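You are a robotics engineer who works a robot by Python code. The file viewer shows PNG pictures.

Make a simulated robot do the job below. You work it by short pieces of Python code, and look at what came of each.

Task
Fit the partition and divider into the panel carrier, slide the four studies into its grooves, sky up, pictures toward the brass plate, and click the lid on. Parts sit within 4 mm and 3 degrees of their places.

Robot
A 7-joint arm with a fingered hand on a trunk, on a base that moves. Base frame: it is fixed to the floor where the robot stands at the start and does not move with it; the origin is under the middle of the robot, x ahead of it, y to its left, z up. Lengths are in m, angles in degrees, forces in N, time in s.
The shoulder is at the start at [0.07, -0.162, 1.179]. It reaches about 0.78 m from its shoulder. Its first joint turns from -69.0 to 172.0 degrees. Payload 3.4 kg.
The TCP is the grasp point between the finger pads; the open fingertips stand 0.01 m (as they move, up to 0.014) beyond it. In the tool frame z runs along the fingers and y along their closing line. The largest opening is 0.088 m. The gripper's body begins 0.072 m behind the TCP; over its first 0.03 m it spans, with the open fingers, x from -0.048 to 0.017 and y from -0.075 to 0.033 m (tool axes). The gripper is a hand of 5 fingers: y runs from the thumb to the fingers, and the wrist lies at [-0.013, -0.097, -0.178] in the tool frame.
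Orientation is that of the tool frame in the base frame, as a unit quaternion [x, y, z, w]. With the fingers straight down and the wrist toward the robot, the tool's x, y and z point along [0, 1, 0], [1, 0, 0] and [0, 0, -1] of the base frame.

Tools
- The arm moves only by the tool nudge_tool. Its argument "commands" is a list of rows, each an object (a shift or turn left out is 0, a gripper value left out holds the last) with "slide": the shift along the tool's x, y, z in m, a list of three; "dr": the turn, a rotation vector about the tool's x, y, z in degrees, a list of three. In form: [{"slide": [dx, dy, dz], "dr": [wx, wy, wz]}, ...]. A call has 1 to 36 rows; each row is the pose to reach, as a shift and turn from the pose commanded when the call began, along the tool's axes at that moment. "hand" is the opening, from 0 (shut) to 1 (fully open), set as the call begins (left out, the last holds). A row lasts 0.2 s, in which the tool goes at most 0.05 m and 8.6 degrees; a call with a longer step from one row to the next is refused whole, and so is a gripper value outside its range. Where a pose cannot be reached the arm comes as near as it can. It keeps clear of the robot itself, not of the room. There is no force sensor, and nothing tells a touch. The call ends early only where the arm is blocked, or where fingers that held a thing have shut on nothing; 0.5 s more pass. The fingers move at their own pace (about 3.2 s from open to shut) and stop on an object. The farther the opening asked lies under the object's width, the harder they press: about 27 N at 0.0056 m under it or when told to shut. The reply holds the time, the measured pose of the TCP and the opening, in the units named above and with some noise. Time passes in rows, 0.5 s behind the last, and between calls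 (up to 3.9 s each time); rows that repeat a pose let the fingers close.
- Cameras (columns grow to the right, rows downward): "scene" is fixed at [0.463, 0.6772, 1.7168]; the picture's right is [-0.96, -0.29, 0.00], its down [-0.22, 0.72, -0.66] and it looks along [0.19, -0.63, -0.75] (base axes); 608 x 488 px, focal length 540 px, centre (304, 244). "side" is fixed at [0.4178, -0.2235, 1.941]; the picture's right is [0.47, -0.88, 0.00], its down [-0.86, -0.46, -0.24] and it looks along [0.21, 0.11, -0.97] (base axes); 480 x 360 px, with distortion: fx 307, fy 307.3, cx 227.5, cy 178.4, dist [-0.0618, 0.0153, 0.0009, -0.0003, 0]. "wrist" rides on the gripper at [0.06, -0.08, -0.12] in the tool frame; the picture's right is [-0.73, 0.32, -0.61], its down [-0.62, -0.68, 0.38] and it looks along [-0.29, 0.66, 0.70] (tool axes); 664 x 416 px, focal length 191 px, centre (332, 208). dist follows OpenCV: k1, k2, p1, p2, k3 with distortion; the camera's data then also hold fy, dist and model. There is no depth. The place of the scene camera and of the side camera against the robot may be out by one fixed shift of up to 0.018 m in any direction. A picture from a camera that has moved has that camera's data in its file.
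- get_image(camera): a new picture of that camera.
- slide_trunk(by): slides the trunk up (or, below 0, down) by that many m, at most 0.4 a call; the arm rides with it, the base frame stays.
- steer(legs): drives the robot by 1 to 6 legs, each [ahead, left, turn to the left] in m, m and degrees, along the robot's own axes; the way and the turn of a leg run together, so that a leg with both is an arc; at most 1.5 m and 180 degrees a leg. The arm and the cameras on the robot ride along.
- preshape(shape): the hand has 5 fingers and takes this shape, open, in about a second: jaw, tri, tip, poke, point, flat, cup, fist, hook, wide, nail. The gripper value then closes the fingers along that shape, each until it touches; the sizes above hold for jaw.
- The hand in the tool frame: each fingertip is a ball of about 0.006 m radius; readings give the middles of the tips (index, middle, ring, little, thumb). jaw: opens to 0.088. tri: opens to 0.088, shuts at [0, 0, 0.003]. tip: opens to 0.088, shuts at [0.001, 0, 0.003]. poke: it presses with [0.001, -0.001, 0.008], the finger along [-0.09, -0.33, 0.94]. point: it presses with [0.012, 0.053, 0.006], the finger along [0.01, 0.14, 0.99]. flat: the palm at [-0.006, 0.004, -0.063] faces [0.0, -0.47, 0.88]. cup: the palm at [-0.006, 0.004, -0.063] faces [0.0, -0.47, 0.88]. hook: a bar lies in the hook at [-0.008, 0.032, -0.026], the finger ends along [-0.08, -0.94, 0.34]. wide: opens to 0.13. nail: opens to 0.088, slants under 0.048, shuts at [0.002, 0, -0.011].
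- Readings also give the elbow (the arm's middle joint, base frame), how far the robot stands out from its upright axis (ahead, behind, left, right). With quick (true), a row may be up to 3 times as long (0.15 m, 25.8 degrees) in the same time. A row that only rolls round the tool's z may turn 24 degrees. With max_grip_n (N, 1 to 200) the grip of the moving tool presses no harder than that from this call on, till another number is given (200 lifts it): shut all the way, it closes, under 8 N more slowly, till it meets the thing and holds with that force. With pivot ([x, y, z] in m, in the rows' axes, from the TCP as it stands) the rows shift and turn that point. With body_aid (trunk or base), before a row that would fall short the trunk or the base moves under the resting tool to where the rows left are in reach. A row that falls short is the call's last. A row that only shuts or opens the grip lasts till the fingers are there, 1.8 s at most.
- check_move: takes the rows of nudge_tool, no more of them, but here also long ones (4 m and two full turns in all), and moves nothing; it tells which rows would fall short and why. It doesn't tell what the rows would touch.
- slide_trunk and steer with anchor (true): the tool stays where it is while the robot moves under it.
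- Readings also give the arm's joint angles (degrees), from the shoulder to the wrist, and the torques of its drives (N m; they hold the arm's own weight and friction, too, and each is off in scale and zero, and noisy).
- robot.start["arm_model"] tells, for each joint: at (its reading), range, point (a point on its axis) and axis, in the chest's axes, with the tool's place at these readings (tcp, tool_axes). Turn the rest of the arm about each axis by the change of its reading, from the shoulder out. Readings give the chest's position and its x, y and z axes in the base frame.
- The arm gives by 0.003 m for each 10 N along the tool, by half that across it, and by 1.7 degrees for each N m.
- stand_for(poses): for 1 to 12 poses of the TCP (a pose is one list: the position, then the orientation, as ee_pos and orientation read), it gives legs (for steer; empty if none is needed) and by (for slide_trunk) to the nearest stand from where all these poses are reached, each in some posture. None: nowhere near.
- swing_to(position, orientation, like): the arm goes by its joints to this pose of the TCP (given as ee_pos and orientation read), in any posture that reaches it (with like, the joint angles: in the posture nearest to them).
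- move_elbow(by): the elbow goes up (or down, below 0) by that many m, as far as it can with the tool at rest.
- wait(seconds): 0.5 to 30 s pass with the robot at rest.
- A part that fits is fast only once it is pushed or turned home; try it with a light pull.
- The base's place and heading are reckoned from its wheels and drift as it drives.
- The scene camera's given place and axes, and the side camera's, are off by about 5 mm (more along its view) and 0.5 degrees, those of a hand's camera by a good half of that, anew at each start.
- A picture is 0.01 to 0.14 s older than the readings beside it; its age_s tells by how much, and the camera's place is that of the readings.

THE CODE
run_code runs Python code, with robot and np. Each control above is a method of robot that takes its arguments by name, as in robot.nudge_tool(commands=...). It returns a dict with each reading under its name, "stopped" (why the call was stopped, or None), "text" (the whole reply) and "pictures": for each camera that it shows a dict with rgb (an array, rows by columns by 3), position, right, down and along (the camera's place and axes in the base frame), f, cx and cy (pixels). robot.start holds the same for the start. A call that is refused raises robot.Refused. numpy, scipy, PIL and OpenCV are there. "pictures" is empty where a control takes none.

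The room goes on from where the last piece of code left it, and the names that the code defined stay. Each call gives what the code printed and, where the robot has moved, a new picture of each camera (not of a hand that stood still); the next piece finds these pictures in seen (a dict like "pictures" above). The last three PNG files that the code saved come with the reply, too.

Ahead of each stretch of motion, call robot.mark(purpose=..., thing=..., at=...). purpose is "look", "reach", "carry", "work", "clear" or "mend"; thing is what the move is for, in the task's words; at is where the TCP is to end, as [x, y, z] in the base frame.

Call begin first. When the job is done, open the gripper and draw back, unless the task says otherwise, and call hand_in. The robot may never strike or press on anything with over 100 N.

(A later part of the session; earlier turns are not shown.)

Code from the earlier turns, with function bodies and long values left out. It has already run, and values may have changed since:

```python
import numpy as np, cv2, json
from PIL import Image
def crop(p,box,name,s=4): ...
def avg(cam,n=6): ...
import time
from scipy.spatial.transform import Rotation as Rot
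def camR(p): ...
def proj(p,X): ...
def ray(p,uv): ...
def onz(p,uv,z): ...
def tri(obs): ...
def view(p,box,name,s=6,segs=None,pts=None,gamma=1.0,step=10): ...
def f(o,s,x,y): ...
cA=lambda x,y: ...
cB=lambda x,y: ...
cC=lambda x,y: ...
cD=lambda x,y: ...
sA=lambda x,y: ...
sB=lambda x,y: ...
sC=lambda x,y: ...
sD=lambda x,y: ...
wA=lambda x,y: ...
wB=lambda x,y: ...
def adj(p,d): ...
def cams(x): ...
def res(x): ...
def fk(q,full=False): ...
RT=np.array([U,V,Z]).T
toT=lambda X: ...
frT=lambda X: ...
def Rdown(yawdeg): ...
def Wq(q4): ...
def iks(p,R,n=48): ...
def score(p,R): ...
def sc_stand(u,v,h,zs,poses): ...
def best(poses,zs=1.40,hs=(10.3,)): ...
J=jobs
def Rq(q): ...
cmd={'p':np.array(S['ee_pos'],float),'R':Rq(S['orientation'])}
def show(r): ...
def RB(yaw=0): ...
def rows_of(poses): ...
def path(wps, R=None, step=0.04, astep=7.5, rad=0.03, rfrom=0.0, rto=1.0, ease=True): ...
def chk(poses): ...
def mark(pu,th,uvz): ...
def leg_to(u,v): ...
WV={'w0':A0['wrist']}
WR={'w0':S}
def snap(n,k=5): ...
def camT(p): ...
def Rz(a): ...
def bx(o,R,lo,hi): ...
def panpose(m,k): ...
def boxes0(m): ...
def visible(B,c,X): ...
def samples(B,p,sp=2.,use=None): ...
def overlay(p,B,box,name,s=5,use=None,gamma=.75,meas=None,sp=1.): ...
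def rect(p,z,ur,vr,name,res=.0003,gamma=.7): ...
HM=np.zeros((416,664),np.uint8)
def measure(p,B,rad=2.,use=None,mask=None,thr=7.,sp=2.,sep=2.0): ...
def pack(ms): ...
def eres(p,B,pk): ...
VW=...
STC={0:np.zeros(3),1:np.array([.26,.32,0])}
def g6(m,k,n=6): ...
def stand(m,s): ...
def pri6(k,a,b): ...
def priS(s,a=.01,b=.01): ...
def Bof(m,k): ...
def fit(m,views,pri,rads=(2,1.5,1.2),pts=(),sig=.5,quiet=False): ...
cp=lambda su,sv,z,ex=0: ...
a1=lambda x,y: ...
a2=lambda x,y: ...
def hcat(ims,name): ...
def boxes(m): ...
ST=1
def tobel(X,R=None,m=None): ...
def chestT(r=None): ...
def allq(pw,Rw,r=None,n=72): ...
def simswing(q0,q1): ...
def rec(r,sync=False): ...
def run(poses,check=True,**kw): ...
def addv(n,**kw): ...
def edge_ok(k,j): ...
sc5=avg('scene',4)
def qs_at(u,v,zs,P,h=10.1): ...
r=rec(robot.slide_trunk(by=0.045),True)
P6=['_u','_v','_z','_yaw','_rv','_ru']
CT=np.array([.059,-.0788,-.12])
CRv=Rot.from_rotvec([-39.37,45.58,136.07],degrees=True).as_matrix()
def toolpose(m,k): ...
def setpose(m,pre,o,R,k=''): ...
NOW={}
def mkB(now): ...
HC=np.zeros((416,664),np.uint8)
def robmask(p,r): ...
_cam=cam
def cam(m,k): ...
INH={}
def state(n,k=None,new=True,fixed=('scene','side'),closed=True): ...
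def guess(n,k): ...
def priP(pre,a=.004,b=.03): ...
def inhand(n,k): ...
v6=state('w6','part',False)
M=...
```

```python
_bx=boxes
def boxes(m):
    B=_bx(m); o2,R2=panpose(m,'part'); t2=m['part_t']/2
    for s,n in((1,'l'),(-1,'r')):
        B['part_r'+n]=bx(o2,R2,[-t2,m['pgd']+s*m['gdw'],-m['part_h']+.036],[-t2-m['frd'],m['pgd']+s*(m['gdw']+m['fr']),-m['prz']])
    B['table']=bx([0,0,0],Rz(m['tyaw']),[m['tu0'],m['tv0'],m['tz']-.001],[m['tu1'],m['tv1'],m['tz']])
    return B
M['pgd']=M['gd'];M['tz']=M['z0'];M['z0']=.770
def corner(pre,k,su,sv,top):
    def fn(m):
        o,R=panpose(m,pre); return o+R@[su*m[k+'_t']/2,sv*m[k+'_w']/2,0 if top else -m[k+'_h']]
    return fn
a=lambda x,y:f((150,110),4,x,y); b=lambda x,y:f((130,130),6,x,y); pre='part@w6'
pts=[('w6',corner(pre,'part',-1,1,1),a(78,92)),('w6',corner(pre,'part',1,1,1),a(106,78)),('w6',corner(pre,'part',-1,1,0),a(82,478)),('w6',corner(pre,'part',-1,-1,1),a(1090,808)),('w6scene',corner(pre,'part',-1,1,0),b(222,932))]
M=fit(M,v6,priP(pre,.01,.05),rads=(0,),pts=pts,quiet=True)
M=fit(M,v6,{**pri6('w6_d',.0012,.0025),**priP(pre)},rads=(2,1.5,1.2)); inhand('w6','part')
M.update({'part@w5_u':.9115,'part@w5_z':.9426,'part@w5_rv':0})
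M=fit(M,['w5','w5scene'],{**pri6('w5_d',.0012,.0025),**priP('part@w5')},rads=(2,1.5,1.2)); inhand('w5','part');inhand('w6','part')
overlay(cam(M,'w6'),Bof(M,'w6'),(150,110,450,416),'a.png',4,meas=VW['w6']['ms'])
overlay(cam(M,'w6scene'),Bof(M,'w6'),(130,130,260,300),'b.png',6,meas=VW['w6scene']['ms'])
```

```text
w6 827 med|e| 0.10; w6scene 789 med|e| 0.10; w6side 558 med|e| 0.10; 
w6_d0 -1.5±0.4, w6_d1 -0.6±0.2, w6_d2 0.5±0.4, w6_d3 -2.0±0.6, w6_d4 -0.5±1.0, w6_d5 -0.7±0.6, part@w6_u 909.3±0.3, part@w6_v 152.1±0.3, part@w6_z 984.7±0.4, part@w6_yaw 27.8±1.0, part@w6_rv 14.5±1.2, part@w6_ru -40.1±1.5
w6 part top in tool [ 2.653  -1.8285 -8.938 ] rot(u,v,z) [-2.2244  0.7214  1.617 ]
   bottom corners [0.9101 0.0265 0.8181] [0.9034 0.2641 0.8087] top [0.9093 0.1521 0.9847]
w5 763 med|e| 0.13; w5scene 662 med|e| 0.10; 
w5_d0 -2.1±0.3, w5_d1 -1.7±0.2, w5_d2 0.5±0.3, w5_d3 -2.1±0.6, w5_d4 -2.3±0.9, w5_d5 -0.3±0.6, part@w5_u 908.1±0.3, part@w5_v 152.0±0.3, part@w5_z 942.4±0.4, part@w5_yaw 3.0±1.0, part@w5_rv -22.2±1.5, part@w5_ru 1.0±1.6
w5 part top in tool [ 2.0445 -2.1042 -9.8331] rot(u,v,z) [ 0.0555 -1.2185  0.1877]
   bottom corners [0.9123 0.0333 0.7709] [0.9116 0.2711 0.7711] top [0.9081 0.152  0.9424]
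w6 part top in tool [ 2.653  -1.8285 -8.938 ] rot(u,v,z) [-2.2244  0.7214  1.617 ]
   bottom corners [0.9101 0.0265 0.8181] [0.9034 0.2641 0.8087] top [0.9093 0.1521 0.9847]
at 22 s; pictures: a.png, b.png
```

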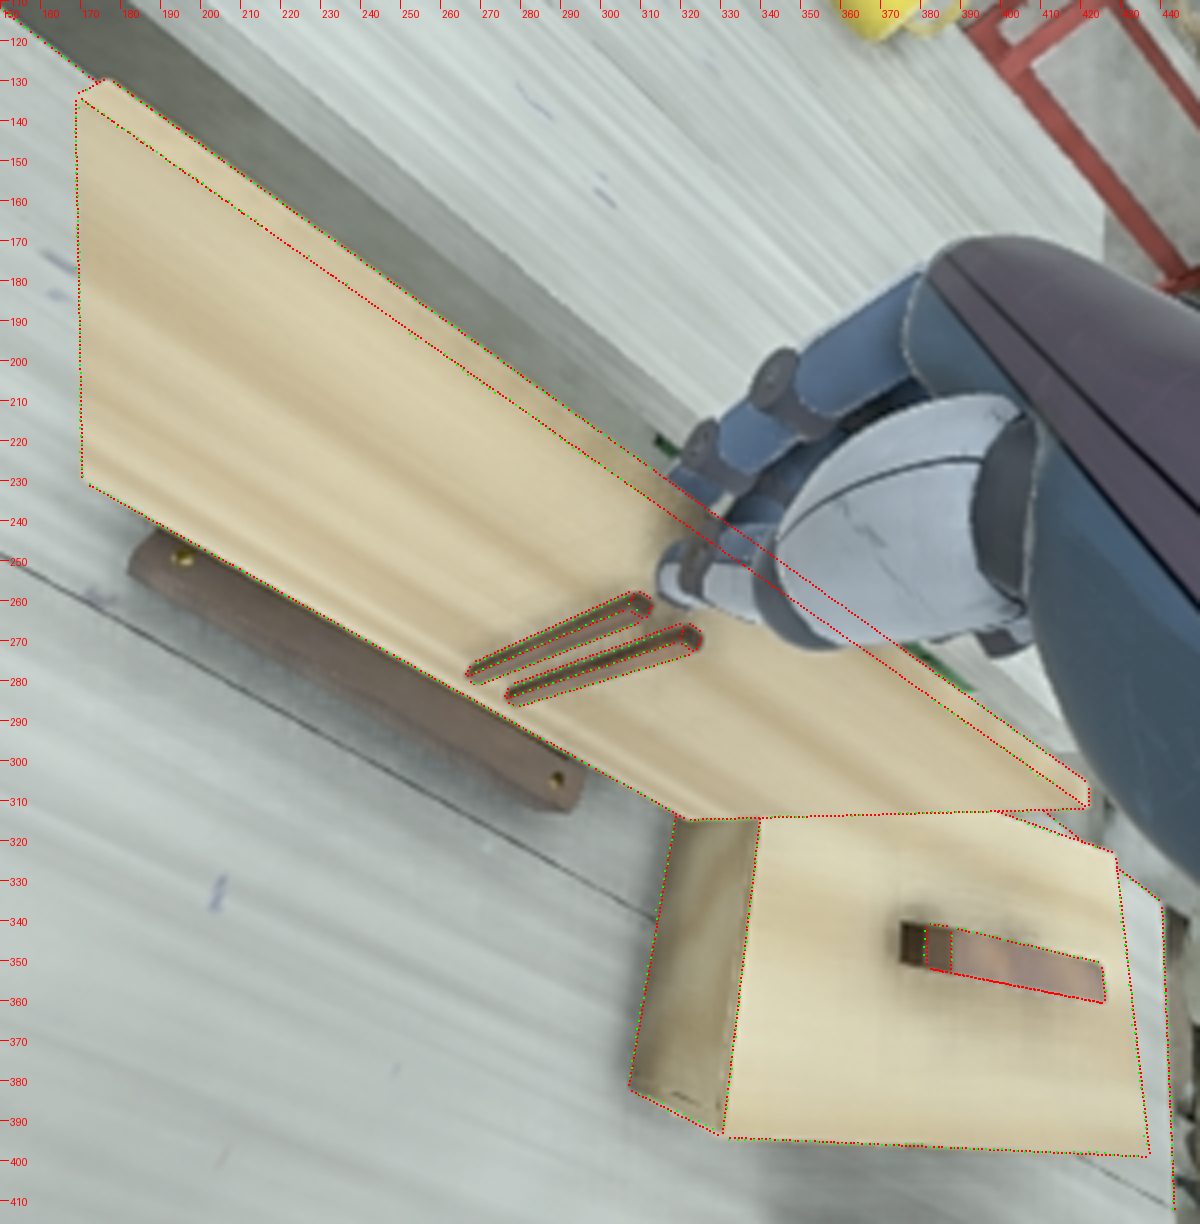

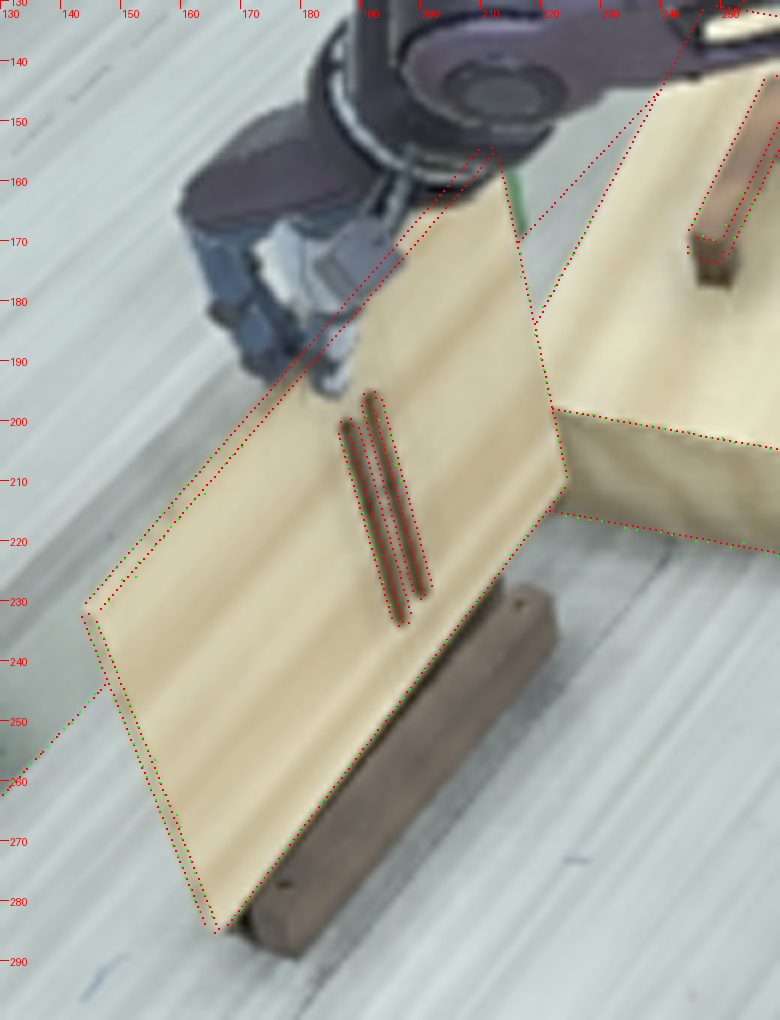

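```python
def Rfor(k,Rw=np.eye(3)):
    Rs,t=stand(M,ST); return RT@Rs.T@Rz(M['cyaw'])@Rw@INH[k][1].T
def drive(u,v):
    global ST
    r=rec(robot.steer(legs=leg_to(u,v)),True); ST+=1; STC[ST]=np.array([u,v,0.])
    for i in range(3): M[f'S{ST}_{i}']=M.get(f'S{ST-1}_{i}',0)
    return r
r=run(path([(.895,.165,1.05),(.785,.26,1.12)],Rfor('part'),step=.03,rad=.05)); print(r['fingertips'])
r=drive(.02,.17); print(r['fingertips'])
v7=state('w7','part'); guess('w7','part')
overlay(cam(M,'w7'),Bof(M,'w7'),(60,110,450,416),'a.png',3)
```

```text
t 24.0 stop None uvz [0.7837 0.2599 1.1225] yaw,rv,ru [-1.14 -0.49  1.99] w 0.0003 
  q [48.0, 46.5, -63.3, 113.5, 27.4, -80.9, 72.3] tau [11.56, 2.45, 4.77, 1.96, -0.5, 0.25, -0.01] base [0.3078, 0.2755, -0.2] chest [0.312, 0.2734, 1.4337]
  EXTRA {"joints allow a turn about the tool's z of": [0.0, -150.0]}
[[0.0086, 0.0061, 0.0037], [-0.0082, 0.0073, 0.0036], [-0.0207, -0.0038, -0.0548], [-0.0306, -0.0052, -0.0588], [-0.001, -0.006, 0.0034]]
t 26.4 stop None uvz [0.5513 0.1038 1.1224] yaw,rv,ru [-0.97 -0.56  2.08] w 0.0003 
  q [48.0, 46.5, -63.3, 113.4, 27.5, -80.9, 72.2] tau [10.77, 2.19, 4.85, 2.25, -0.69, 0.2, 0.04] base [0.0541, 0.1652, 0.1] chest [0.0545, 0.161, 1.4343]
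[[0.0074, 0.0066, 0.0043], [-0.0085, 0.0068, 0.004], [-0.0207, -0.0038, -0.0548], [-0.0306, -0.0052, -0.0588], [-0.0014, -0.0047, 0.0031]]
w7 cam in tool [ 0.0613 -0.0796 -0.1199] [-39.1435  45.7298 136.1366]
at 26 s; pictures: scene, wrist, side, a.png
```

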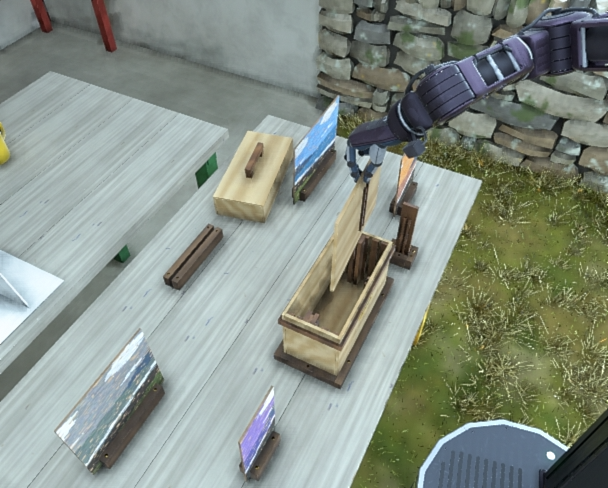

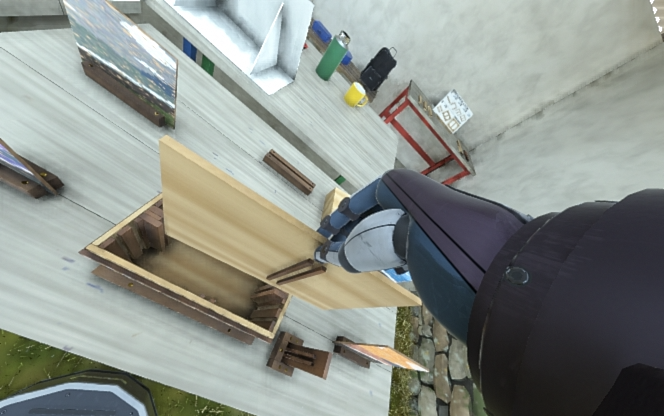

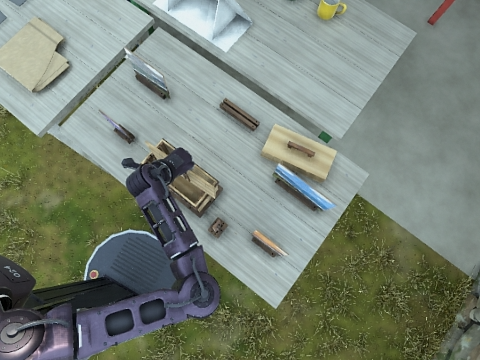

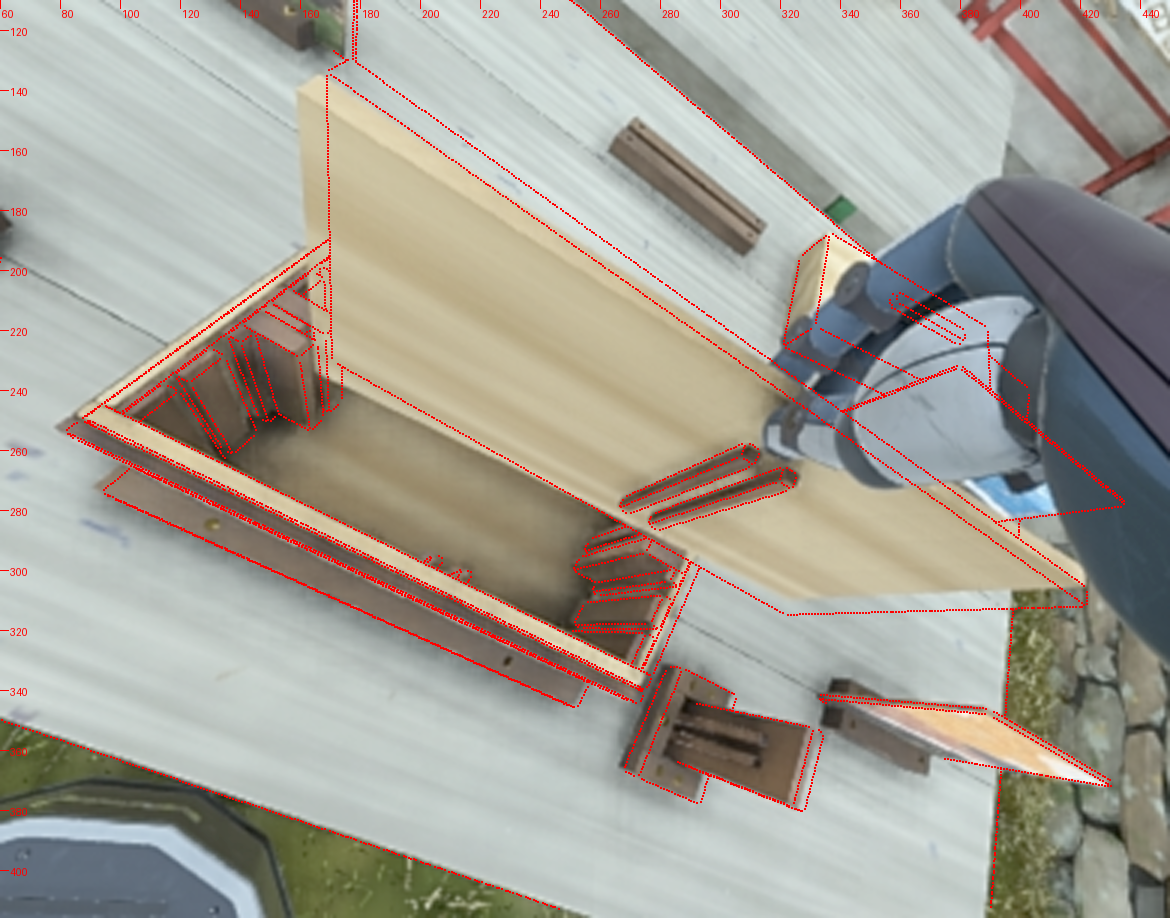

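```python
def locate(n,k=None,rads=(3,2,1.5)):
    global M
    VW[n]['use']=(lambda b:not b.startswith(k)) if k else None
    M=fit(M,[n],{**{f'S{ST}_{i}':(None,.01) for i in range(3)},**pri6(n+'_d',.0012,.0025)},rads=rads)
    VW[n]['use']=None
def seed(n,k,vs,cs,rads=(2,1.5,1.2)):
    global M
    pre=k+'@'+n
    if cs: M=fit(M,vs,priP(pre,.004,.05),rads=(0,),pts=[(n+c,corner(pre,k,*s),uv) for c,s,uv in cs],quiet=True)
    M=fit(M,vs,{**pri6(n+'_d',.0015,.003),**priP(pre)},rads=rads); inhand(n,k)
locate('w7','part')
a=lambda x,y:f((60,110),3,x,y)
seed('w7','part',v7,[('',(-1,1,1),a(297,92)),('',(1,1,1),a(321,75)),('',(-1,-1,0),a(808,598)),('',(-1,-1,1),a(1084,588)),('',(-1,1,0),a(311,356))])
overlay(cam(M,'w7'),Bof(M,'w7'),(70,120,430,400),'a.png',4,meas=VW['w7']['ms'])
overlay(cam(M,'w7scene'),Bof(M,'w7'),(290,140,420,330),'b.png',6,meas=VW['w7scene']['ms'])
hcat([rect(cam(M,'w7'),M['zt'],(.49,.58),vr,None,.0001) for vr in((.24,.285),(.02,.065))],'c.png')
```

```text
w7 925 med|e| 0.19; 
S2_0 1.6±1.2, S2_1 -4.6±1.6, S2_2 0.4±2.4, w7_d0 0.0±1.2, w7_d1 -0.0±1.2, w7_d2 1.0±0.1, w7_d3 -2.3±0.3, w7_d4 3.0±0.3, w7_d5 0.1±2.4
w7 1406 med|e| 0.11; w7scene 1350 med|e| 0.11; w7side 605 med|e| 0.10; 
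w7_d0 -0.2±0.1, w7_d1 -0.0±0.1, w7_d2 0.9±0.1, w7_d3 -2.3±0.3, w7_d4 2.6±0.3, w7_d5 0.2±0.2, part@w7_u 549.2±0.1, part@w7_v 103.6±0.2, part@w7_z 1132.1±0.2, part@w7_yaw 71.9±0.8, part@w7_rv -1.4±0.6, part@w7_ru 9.7±1.3
w7 part top in tool [ 1.9731 -2.5616 -8.9917] rot(u,v,z) [-1.5801  0.4289  5.0409]
   bottom corners [ 0.558  -0.0134  0.9595] [0.5409 0.2238 0.9618] top [0.5492 0.1036 1.1321]
at 26 s; pictures: a.png, b.png, c.png
```

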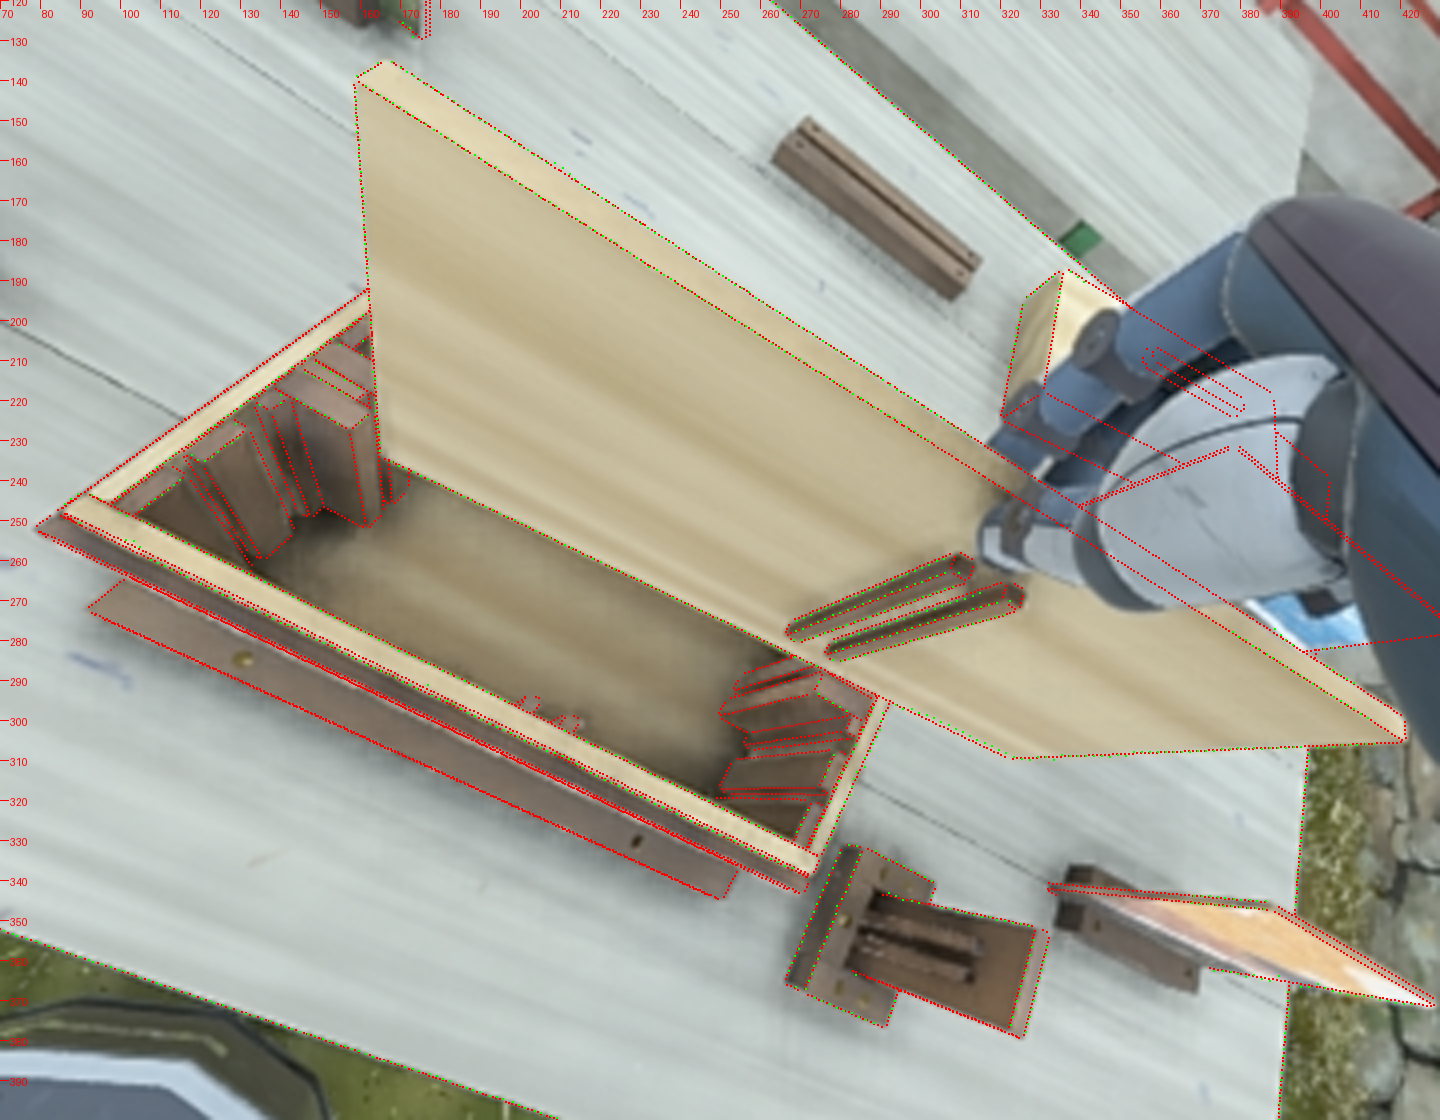

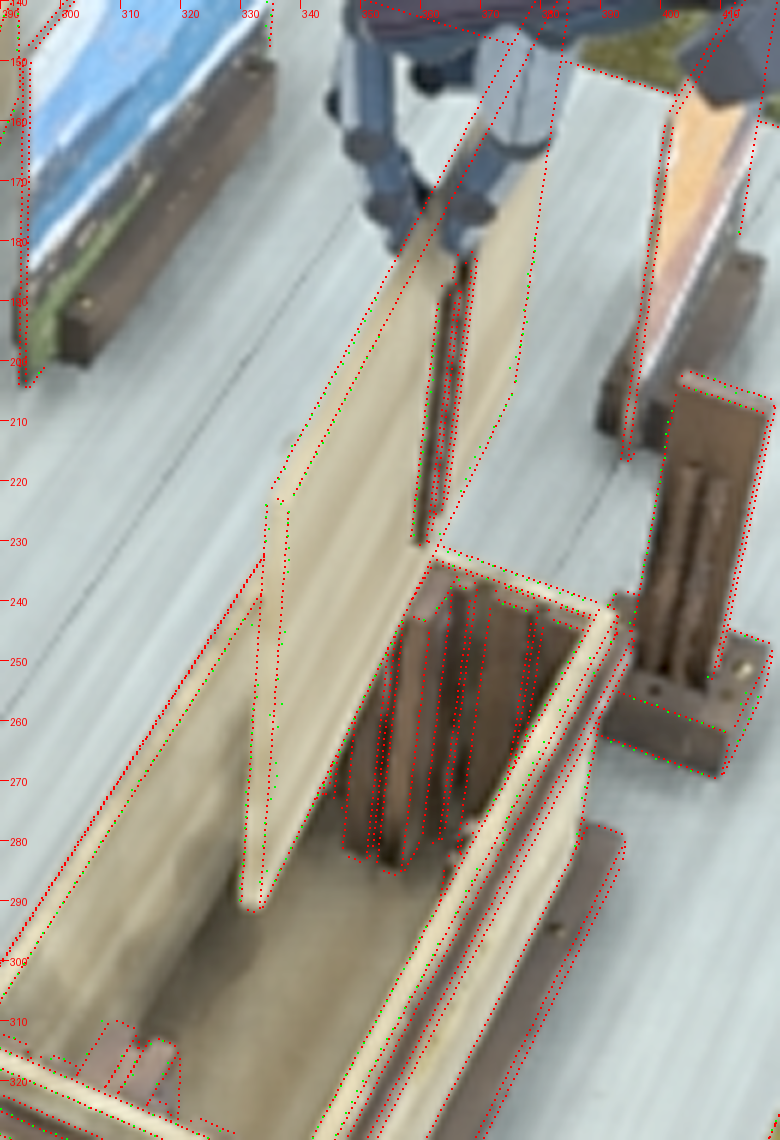

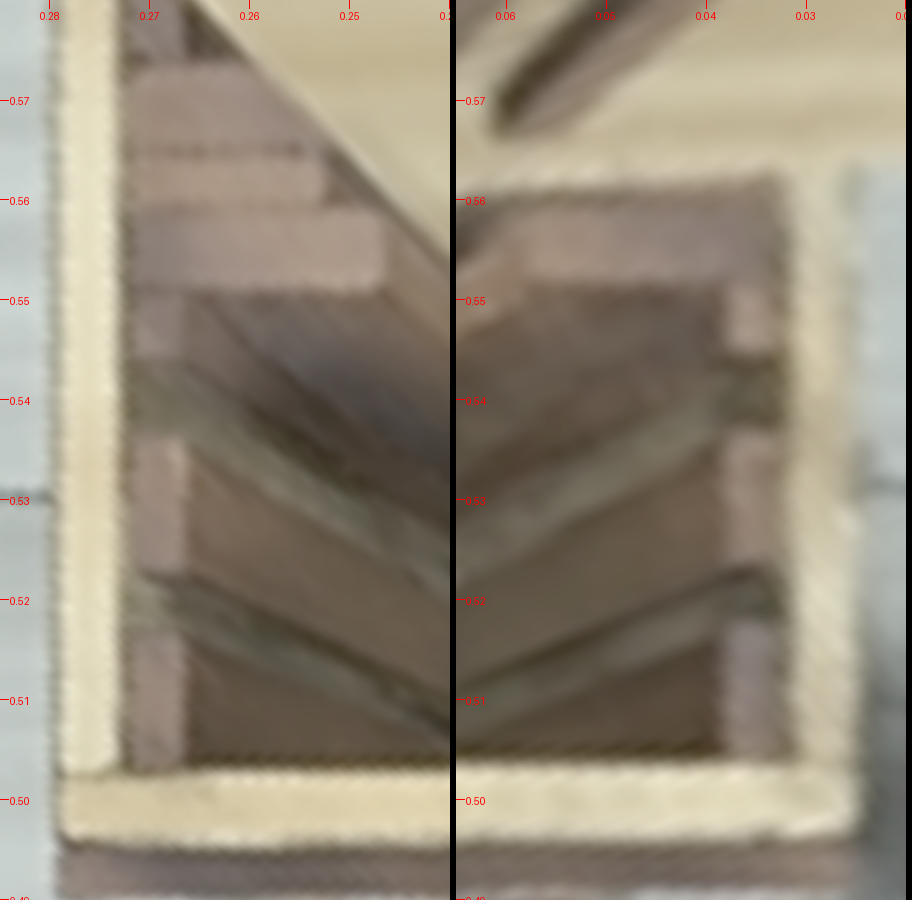

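```python
M.update(g_part=-.0139,g_small=-.0343,g_gray=.0079,g_blue=.0340,gw=.0026,gwp=.0039)
def tool_for(n,k,bot,Rw=np.eye(3)):
    # commanded tool pose that puts the part's bottom centre at bot (carrier frame u,v; z absolute)
    o,R=panpose(M,k+'@'+n); Rn=Rz(M['cyaw'])@Rw
    on=np.array([M['cu'],M['cv'],0])+Rz(M['cyaw'])@np.array(bot)+Rn@[0,0,M[k+'_h']]
    D=Rn@R.T; t,Rt=toolpose(M,n); dt=on+D@(t-o)-t; Rs,_=stand(M,ST); A=RT@Rs.T
    p0,R0=CMD[n]
    return p0+A@dt, A@D@A.T@R0
CMD={'w7':(cmd['p'].copy(),cmd['R'].copy())}
def rel(n,k,g,vc=0):
    o,R=panpose(M,k+'@'+n); h,w=M[k+'_h'],M[k+'_w']; c=np.array([M['cu'],M['cv'],0]); Rc=Rz(M['cyaw'])
    F=lambda x:((o+R@x-c)@Rc-[g,vc,0])*1e3
    print('  rel mm: bot-',F([0,-w/2,-h]).round(1),'bot+',F([0,w/2,-h]).round(1),'botc',F([0,0,-h]).round(1),'top',F([0,0,0]).round(1))
def look(n,k,g,vc=0,rads=(3,2,1.5,1.2),wbox=(90,110,430,400),sbox=(270,150,410,360)):
    CMD[n]=(cmd['p'].copy(),cmd['R'].copy())
    vs=state(n,k)
    global M
    VW[n]['use']=lambda b:not b.startswith(k)
    M=fit(M,[n],pri6(n+'_d',.002,.004),rads=(3,2,1.5),quiet=True); VW[n]['use']=None
    guess(n,k); seed(n,k,vs,[],rads); rel(n,k,g,vc)
    pics(n,wbox,sbox); return vs
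def pics(n,wbox=(90,110,430,400),sbox=(270,150,410,360)):
    overlay(cam(M,n),Bof(M,n),wbox,'a.png',4,meas=VW[n]['ms'],sp=2.)
    overlay(cam(M,n+'scene'),Bof(M,n),sbox,'b.png',6,meas=VW[n+'scene']['ms'],sp=2.)
p,R=tool_for('w7','part',(M['g_part'],0,M['zr']+.006))
r=run(path([toT(p)],R,step=.016)); print(r['fingertips'])
v8=look('w8','part',M['g_part'])
```

```text
t 27.8 stop None uvz [0.5434 0.1536 1.085 ] yaw,rv,ru [-4.8  -0.65  1.73] w 0.0003 
  q [58.9, 38.9, -84.5, 107.9, 24.9, -80.5, 90.5] tau [11.4, 1.75, 5.25, 2.22, -0.61, 0.13, -0.01] base [0.0541, 0.1652, 0.1] chest [0.0545, 0.1618, 1.4327]
  EXTRA {"joints allow a turn about the tool's z of": [0.0, -60.0]}
[[0.0072, 0.0054, 0.004], [-0.0046, 0.0082, 0.0045], [-0.0207, -0.0038, -0.0548], [-0.0306, -0.0052, -0.0588], [-0.0014, -0.0047, 0.0031]]
w8 cam in tool [ 0.0596 -0.0793 -0.1199] [-39.3758  45.6614 136.1358]
Traceback (most recent call last):
  File "code28", line 20, in look
    M=fit(M,[n],pri6(n+'_d',.002,.004),rads=(3,2,1.5),quiet=True); VW[n]['use']=None
  File "code13", line 69, in fit
    p=cam(m,k); ms=measure(p,Bof(m,k),rad,VW[k].get('use'),VW[k].get('mask',HM if 'st' in VW[k] else None),sep=VW[k].get('sep',2.)) if rad else []
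                             ~~~^^^^^
  File "code13", line 63, in Bof
    fn=VW[k].get('B'); return fn(m) if fn else boxes(m)
                              ~~^^^
  File "code24", line 18, in fn
    for s in P6: mm[k+s]=m[pre+s]
                         ~^^^^^^^
KeyError: 'part@w8_u'
at 28 s; pictures: scene, wrist, side
```

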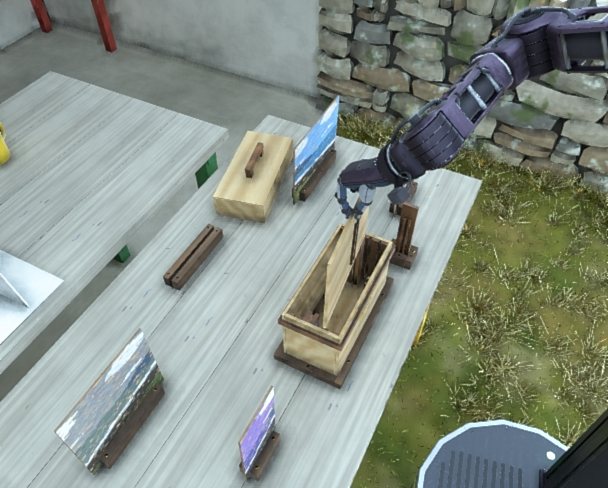

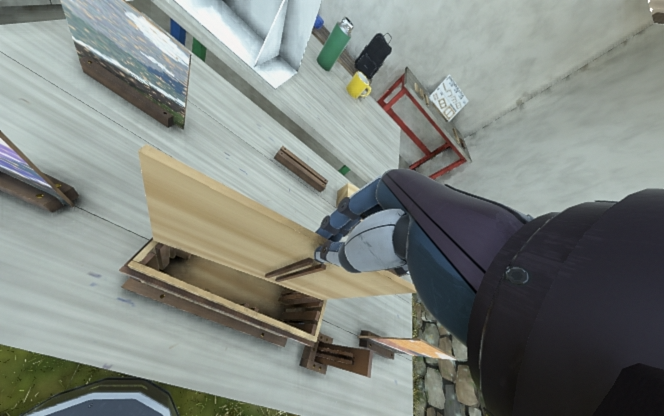

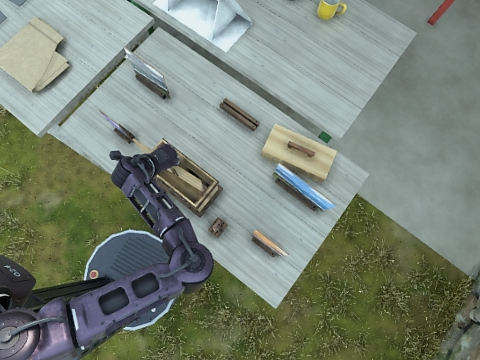

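```python
def look(n,k,g,vc=0,rads=(3,2,1.5,1.2),wbox=(90,110,430,400),sbox=(270,150,410,360),new=True,fitp=True):
    global M
    CMD[n]=(cmd['p'].copy(),cmd['R'].copy())
    vs=state(n,k,new); guess(n,k)
    VW[n]['use']=lambda b:not b.startswith(k)
    M=fit(M,[n],pri6(n+'_d',.002,.004),rads=(3,2,1.5),quiet=True); VW[n]['use']=None
    guess(n,k)
    if fitp: seed(n,k,vs,[],rads); rel(n,k,g,vc); pics(n,wbox,sbox)
    return vs
v8=look('w8','part',M['g_part'],new=False,fitp=False)
view(cam(M,'w8'),(110,130,430,360),'a.png',4)
hcat([Image.fromarray(cv2.resize(WV[n]['rgb'][200:290,295:365],None,fx=5,fy=5,interpolation=cv2.INTER_CUBIC)) for n in('w5','w6','w7','w8')],'b.png')
hcat([Image.fromarray(cv2.resize(VW[n]['p']['rgb'][y:y+70,330:400],None,fx=9,fy=9,interpolation=cv2.INTER_CUBIC)) for n,y in(('w7scene',130),('w8scene',165))],'c.png')
print(np.abs(seen['wrist']['rgb'].astype(float)-WV['w8']['rgb'])[140:240,130:170].mean(),np.abs(seen['wrist']['rgb'].astype(float)-WV['w8']['rgb'])[240:340,30:70].mean())
```

```text
1.1695 1.2525
at 28 s; pictures: a.png, b.png, c.png
```

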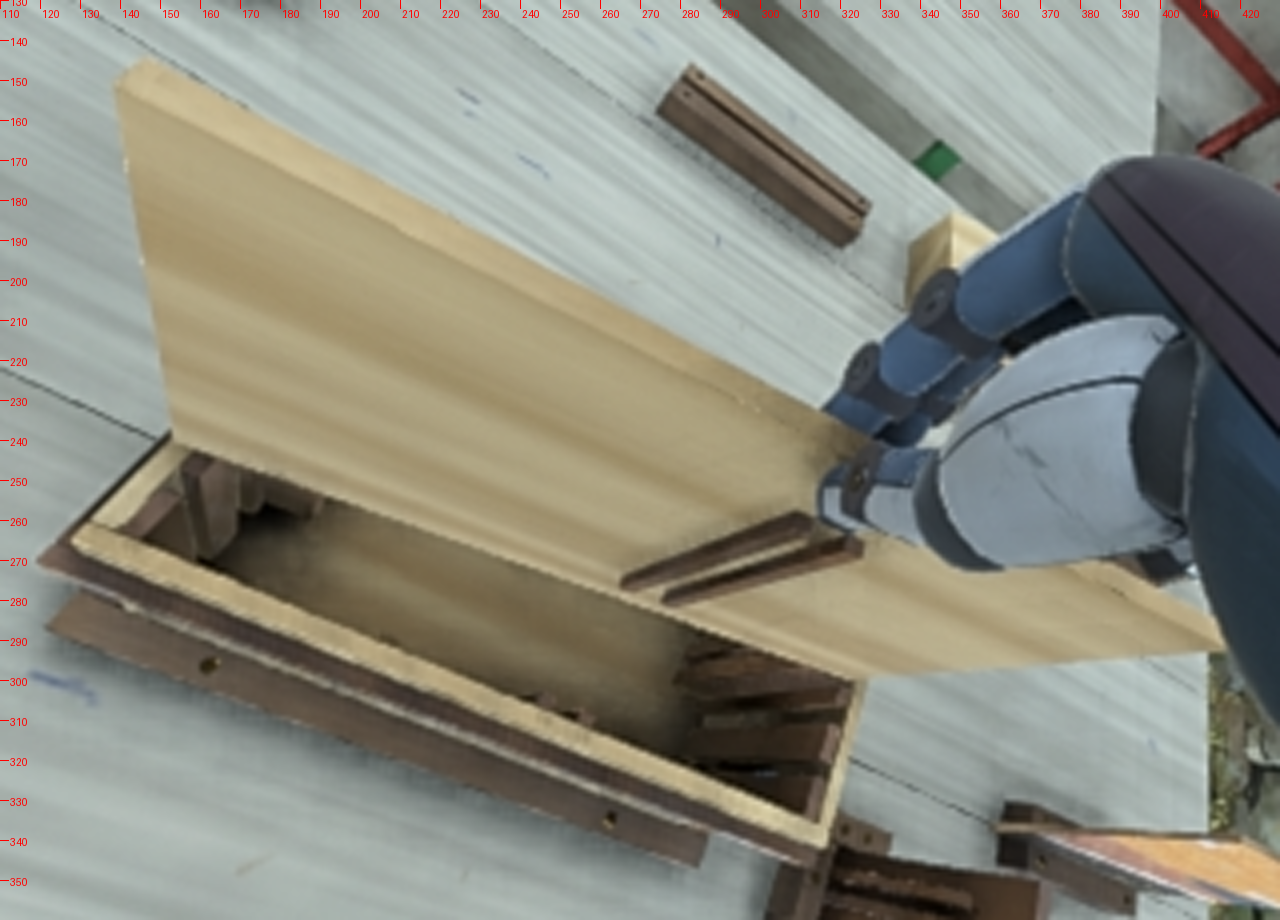

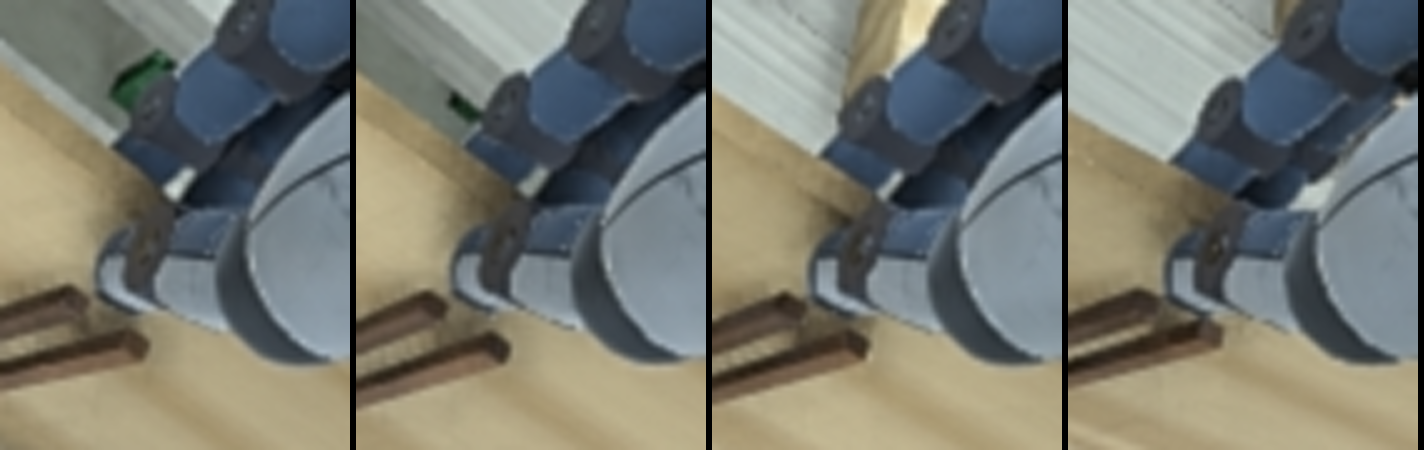

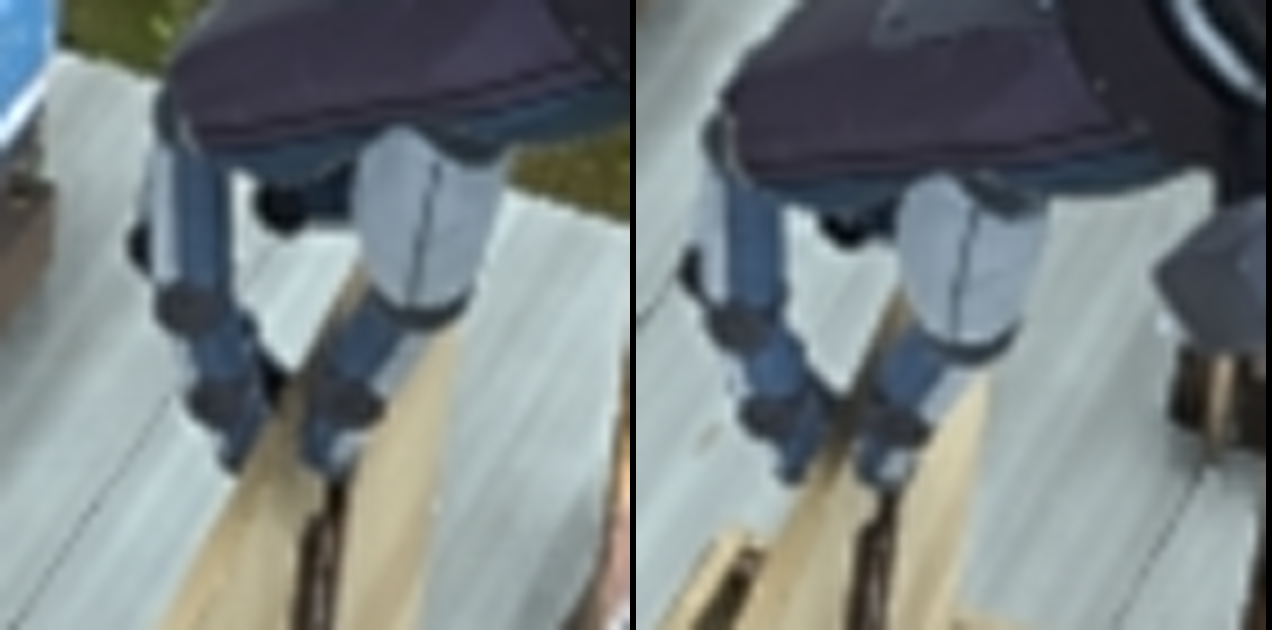

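```python
a=lambda x,y:f((110,130),4,x,y)
seed('w8','part',v8,[('',(-1,1,1),a(113,82)),('',(1,1,1),a(145,58)),('',(-1,-1,0),a(868,680)),('',(-1,1,0),a(172,440))]); rel('w8','part',M['g_part']); pics('w8')
```

```text
w8 1235 med|e| 0.17; w8scene 1274 med|e| 0.11; w8side 617 med|e| 0.10; 
w8_d0 -0.5±0.1, w8_d1 1.1±0.1, w8_d2 0.9±0.1, w8_d3 0.0±0.3, w8_d4 2.4±0.3, w8_d5 1.1±0.2, part@w8_u 537.6±0.2, part@w8_v 149.6±0.2, part@w8_z 1100.6±0.3, part@w8_yaw 112.7±1.0, part@w8_rv -21.3±0.8, part@w8_ru 39.1±2.2
w8 part top in tool [ -1.5379  -6.002  -15.0575] rot(u,v,z) [ 0.4531 -0.6555 11.2533]
   bottom corners [0.5546 0.0382 0.925 ] [0.5278 0.2744 0.9336] top [0.5376 0.1496 1.1006]
  rel mm: bot- [  13.8 -114.2  925. ] bot+ [-12.6 122.  933.6] botc [  0.6   3.9 929.3] top [  -3.1   -2.8 1100.6]
at 28 s; pictures: a.png, b.png
```

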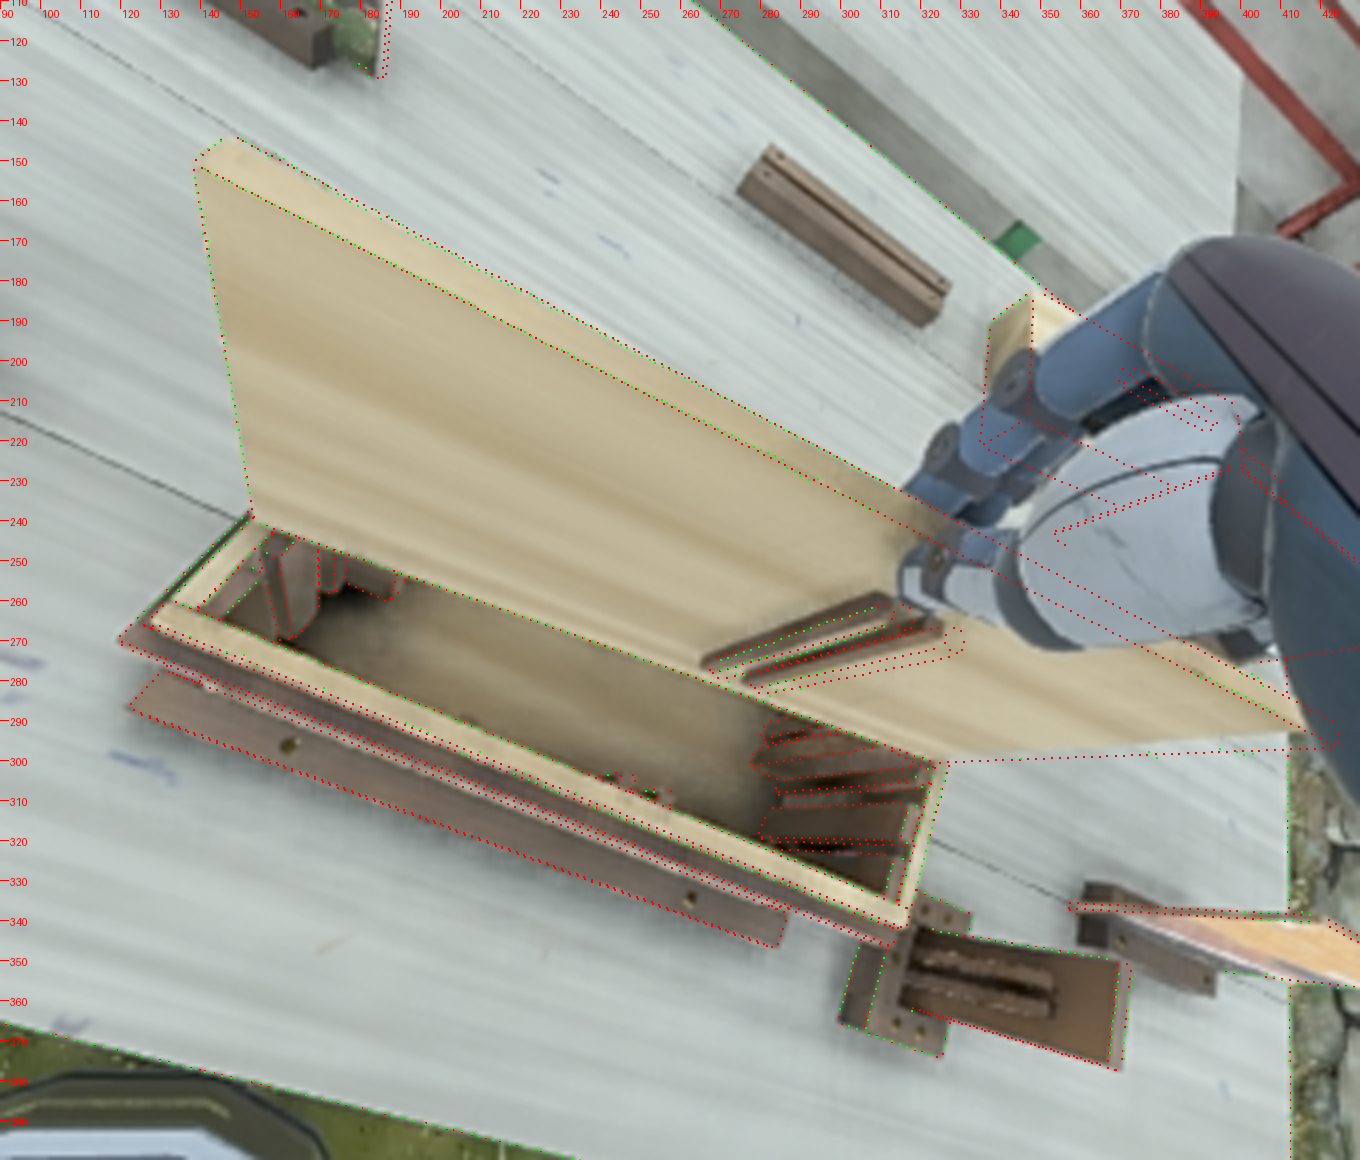

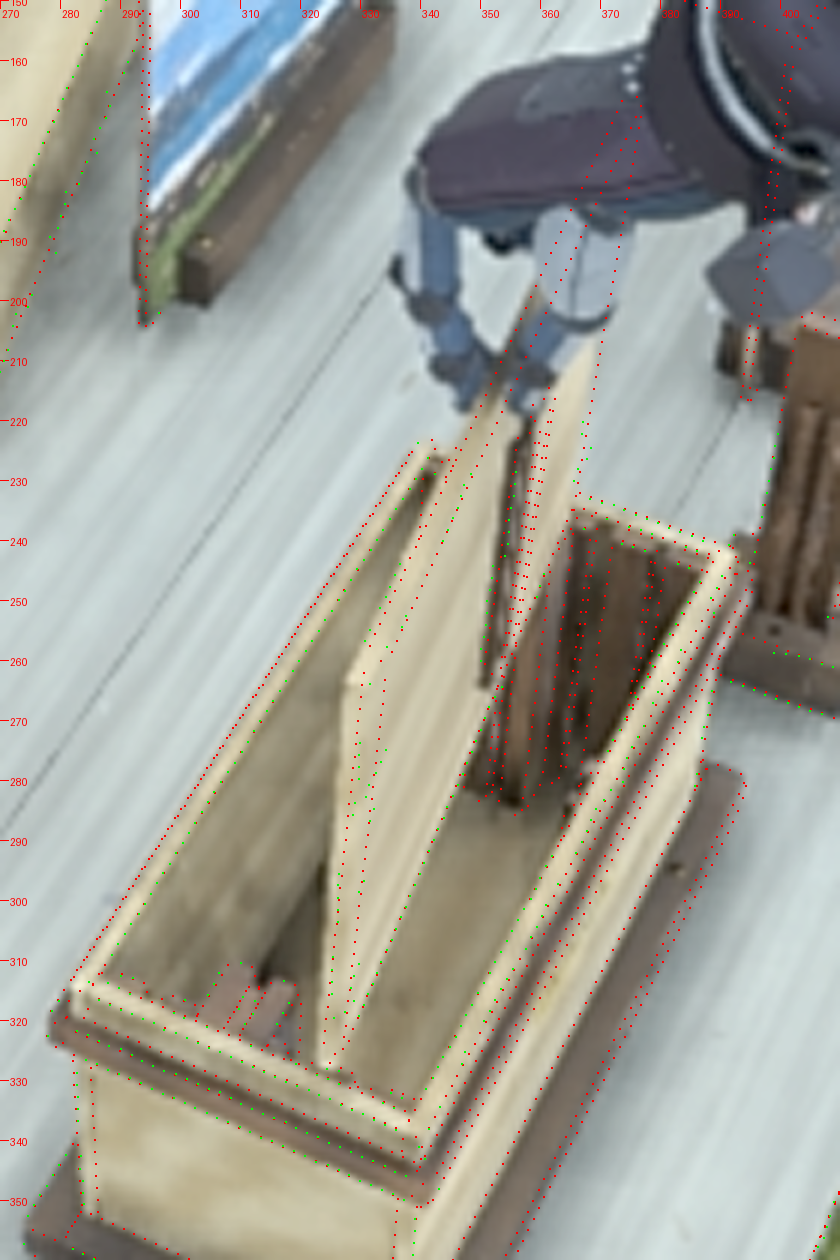

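```python
def gradims(p,s):
    im=cv2.GaussianBlur(p['rgb'].astype(np.float32),(0,0),s)
    return cv2.Sobel(im,cv2.CV_32F,1,0,ksize=1)*.5*np.hypot(s,.7)*2.5,cv2.Sobel(im,cv2.CV_32F,0,1,ksize=1)*.5*np.hypot(s,.7)*2.5
def search(n,k,vs,st=.0015,sr=(2.,1.5,4.),piv=.012,seedn=0):
    pre=k+'@'+n; o,R=panpose(M,pre); c=o+R@[0,0,-piv]; D=[]
    for v in vs:
        p=cam(M,v);B=Bof(M,v);mk=VW[v]['mask']
        ss=[s for s in samples(B,p,3.,lambda b:b.startswith(k)) if edge_ok(s[0],s[1]) and not mk[int(s[3][1]),int(s[3][0])]]
        if len(ss)>3: D.append((p,np.array([B[s[0]][0]+B[s[0]][1]@(s[2]*B[s[0]][2]) for s in ss])-c,np.array([s[4] for s in ss],np.float32)))
    sg=np.r_[[st]*3,np.radians(sr)]; rng=np.random.default_rng(seedn)
    GI={s:[gradims(p,s) for p,_,_ in D] for s in(2.,1.2,.7)}
    def sco(X,s):
        Rm=Rot.from_rotvec(X[:,3:]*sg[3:]).as_matrix(); tot=np.zeros(len(X))
        for (p,P_,N),(gx,gy) in zip(D,GI[s]):
            W=np.einsum('aij,nj->ani',Rm,P_)+c+(X[:,:3]*sg[:3])[:,None]
            q=(proj(p,W.reshape(-1,3))-.5).reshape(len(X),-1,2).astype(np.float32)
            g=cv2.remap(gx,q[...,0],q[...,1],cv2.INTER_LINEAR)*N[None,:,0:1]+cv2.remap(gy,q[...,0],q[...,1],cv2.INTER_LINEAR)*N[None,:,1:2]
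            l=g.mean(2); ch=np.linalg.norm(g-l[...,None],axis=2)
            tot+=np.tanh(np.hypot(l,2*ch)/60).sum(1)
        return tot-1.5*(X**2).sum(1)
    res=[]
    for tr in range(5):
        mu=np.zeros(6) if tr==0 else rng.normal(size=6)*.6; C=np.eye(6)*(1 if tr%2 else .3)
        for s in(2.,)*5+(1.2,)*5+(.7,)*6:
            X=rng.multivariate_normal(mu,C,300); f_=sco(X,s); E=X[np.argsort(-f_)[:30]]; C=.7*np.cov((E-E.mean(0)).T)+.2*np.outer(E.mean(0)-mu,E.mean(0)-mu)+.25*C; mu=E.mean(0)
        res.append((sco(mu[None],.7)[0],mu))
    res.sort(key=lambda a:-a[0]); print('  search',[round(float(a[0])) for a in res],'of',sum(len(d[1]) for d in D),np.round(res[0][1],1))
    x=res[0][1]*sg; Rm=Rot.from_rotvec(x[3:]).as_matrix(); setpose(M,pre,c+Rm@(o-c)+x[:3],Rm@R)
def look(n,k,g,vc=0,wbox=(90,110,430,400),sbox=(270,150,410,360),new=True,**kw):
    global M
    CMD[n]=(cmd['p'].copy(),cmd['R'].copy())
    vs=state(n,k,new); guess(n,k)
    VW[n]['use']=lambda b:not b.startswith(k)
    M=fit(M,[n],pri6(n+'_d',.002,.004),rads=(3,2,1.5),quiet=True); VW[n]['use']=None
    guess(n,k); search(n,k,vs,**kw); seed(n,k,vs,[],(1.2,1.2)); rel(n,k,g,vc); pics(n,wbox,sbox)
    return vs
inhand('w7','part'); t0=time.time()
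v8=look('w8','part',M['g_part'],new=False); print(time.time()-t0)
```

```text
w7 part top in tool [ 1.9731 -2.5616 -8.9917] rot(u,v,z) [-1.5801  0.4289  5.0409]
   bottom corners [ 0.558  -0.0134  0.9595] [0.5409 0.2238 0.9618] top [0.5492 0.1036 1.1321]
  search [372, 371, 371, 365, 365] of 573 [-0.2  0.4  0.1  0.6 -0.3  1.5]
w8 1300 med|e| 0.12; w8scene 1311 med|e| 0.11; w8side 614 med|e| 0.10; 
w8_d0 -0.9±0.1, w8_d1 1.1±0.1, w8_d2 0.7±0.1, w8_d3 -0.1±0.3, w8_d4 1.7±0.2, w8_d5 1.2±0.2, part@w8_u 540.7±0.1, part@w8_v 153.5±0.2, part@w8_z 1094.4±0.2, part@w8_yaw 110.5±0.7, part@w8_rv -9.2±0.6, part@w8_ru 25.7±1.7
w8 part top in tool [ 2.3845 -2.9631 -8.811 ] rot(u,v,z) [-0.294   0.0857 11.1185]
   bottom corners [0.5554 0.0397 0.92  ] [0.5292 0.2761 0.9259] top [0.5407 0.1535 1.0944]
  rel mm: bot- [  14.6 -112.7  920. ] bot+ [-11.2 123.7 925.9] botc [  1.7   5.5 922.9] top [   0.1    1.1 1094.4]
18.239746570587158
at 28 s; pictures: a.png, b.png
```

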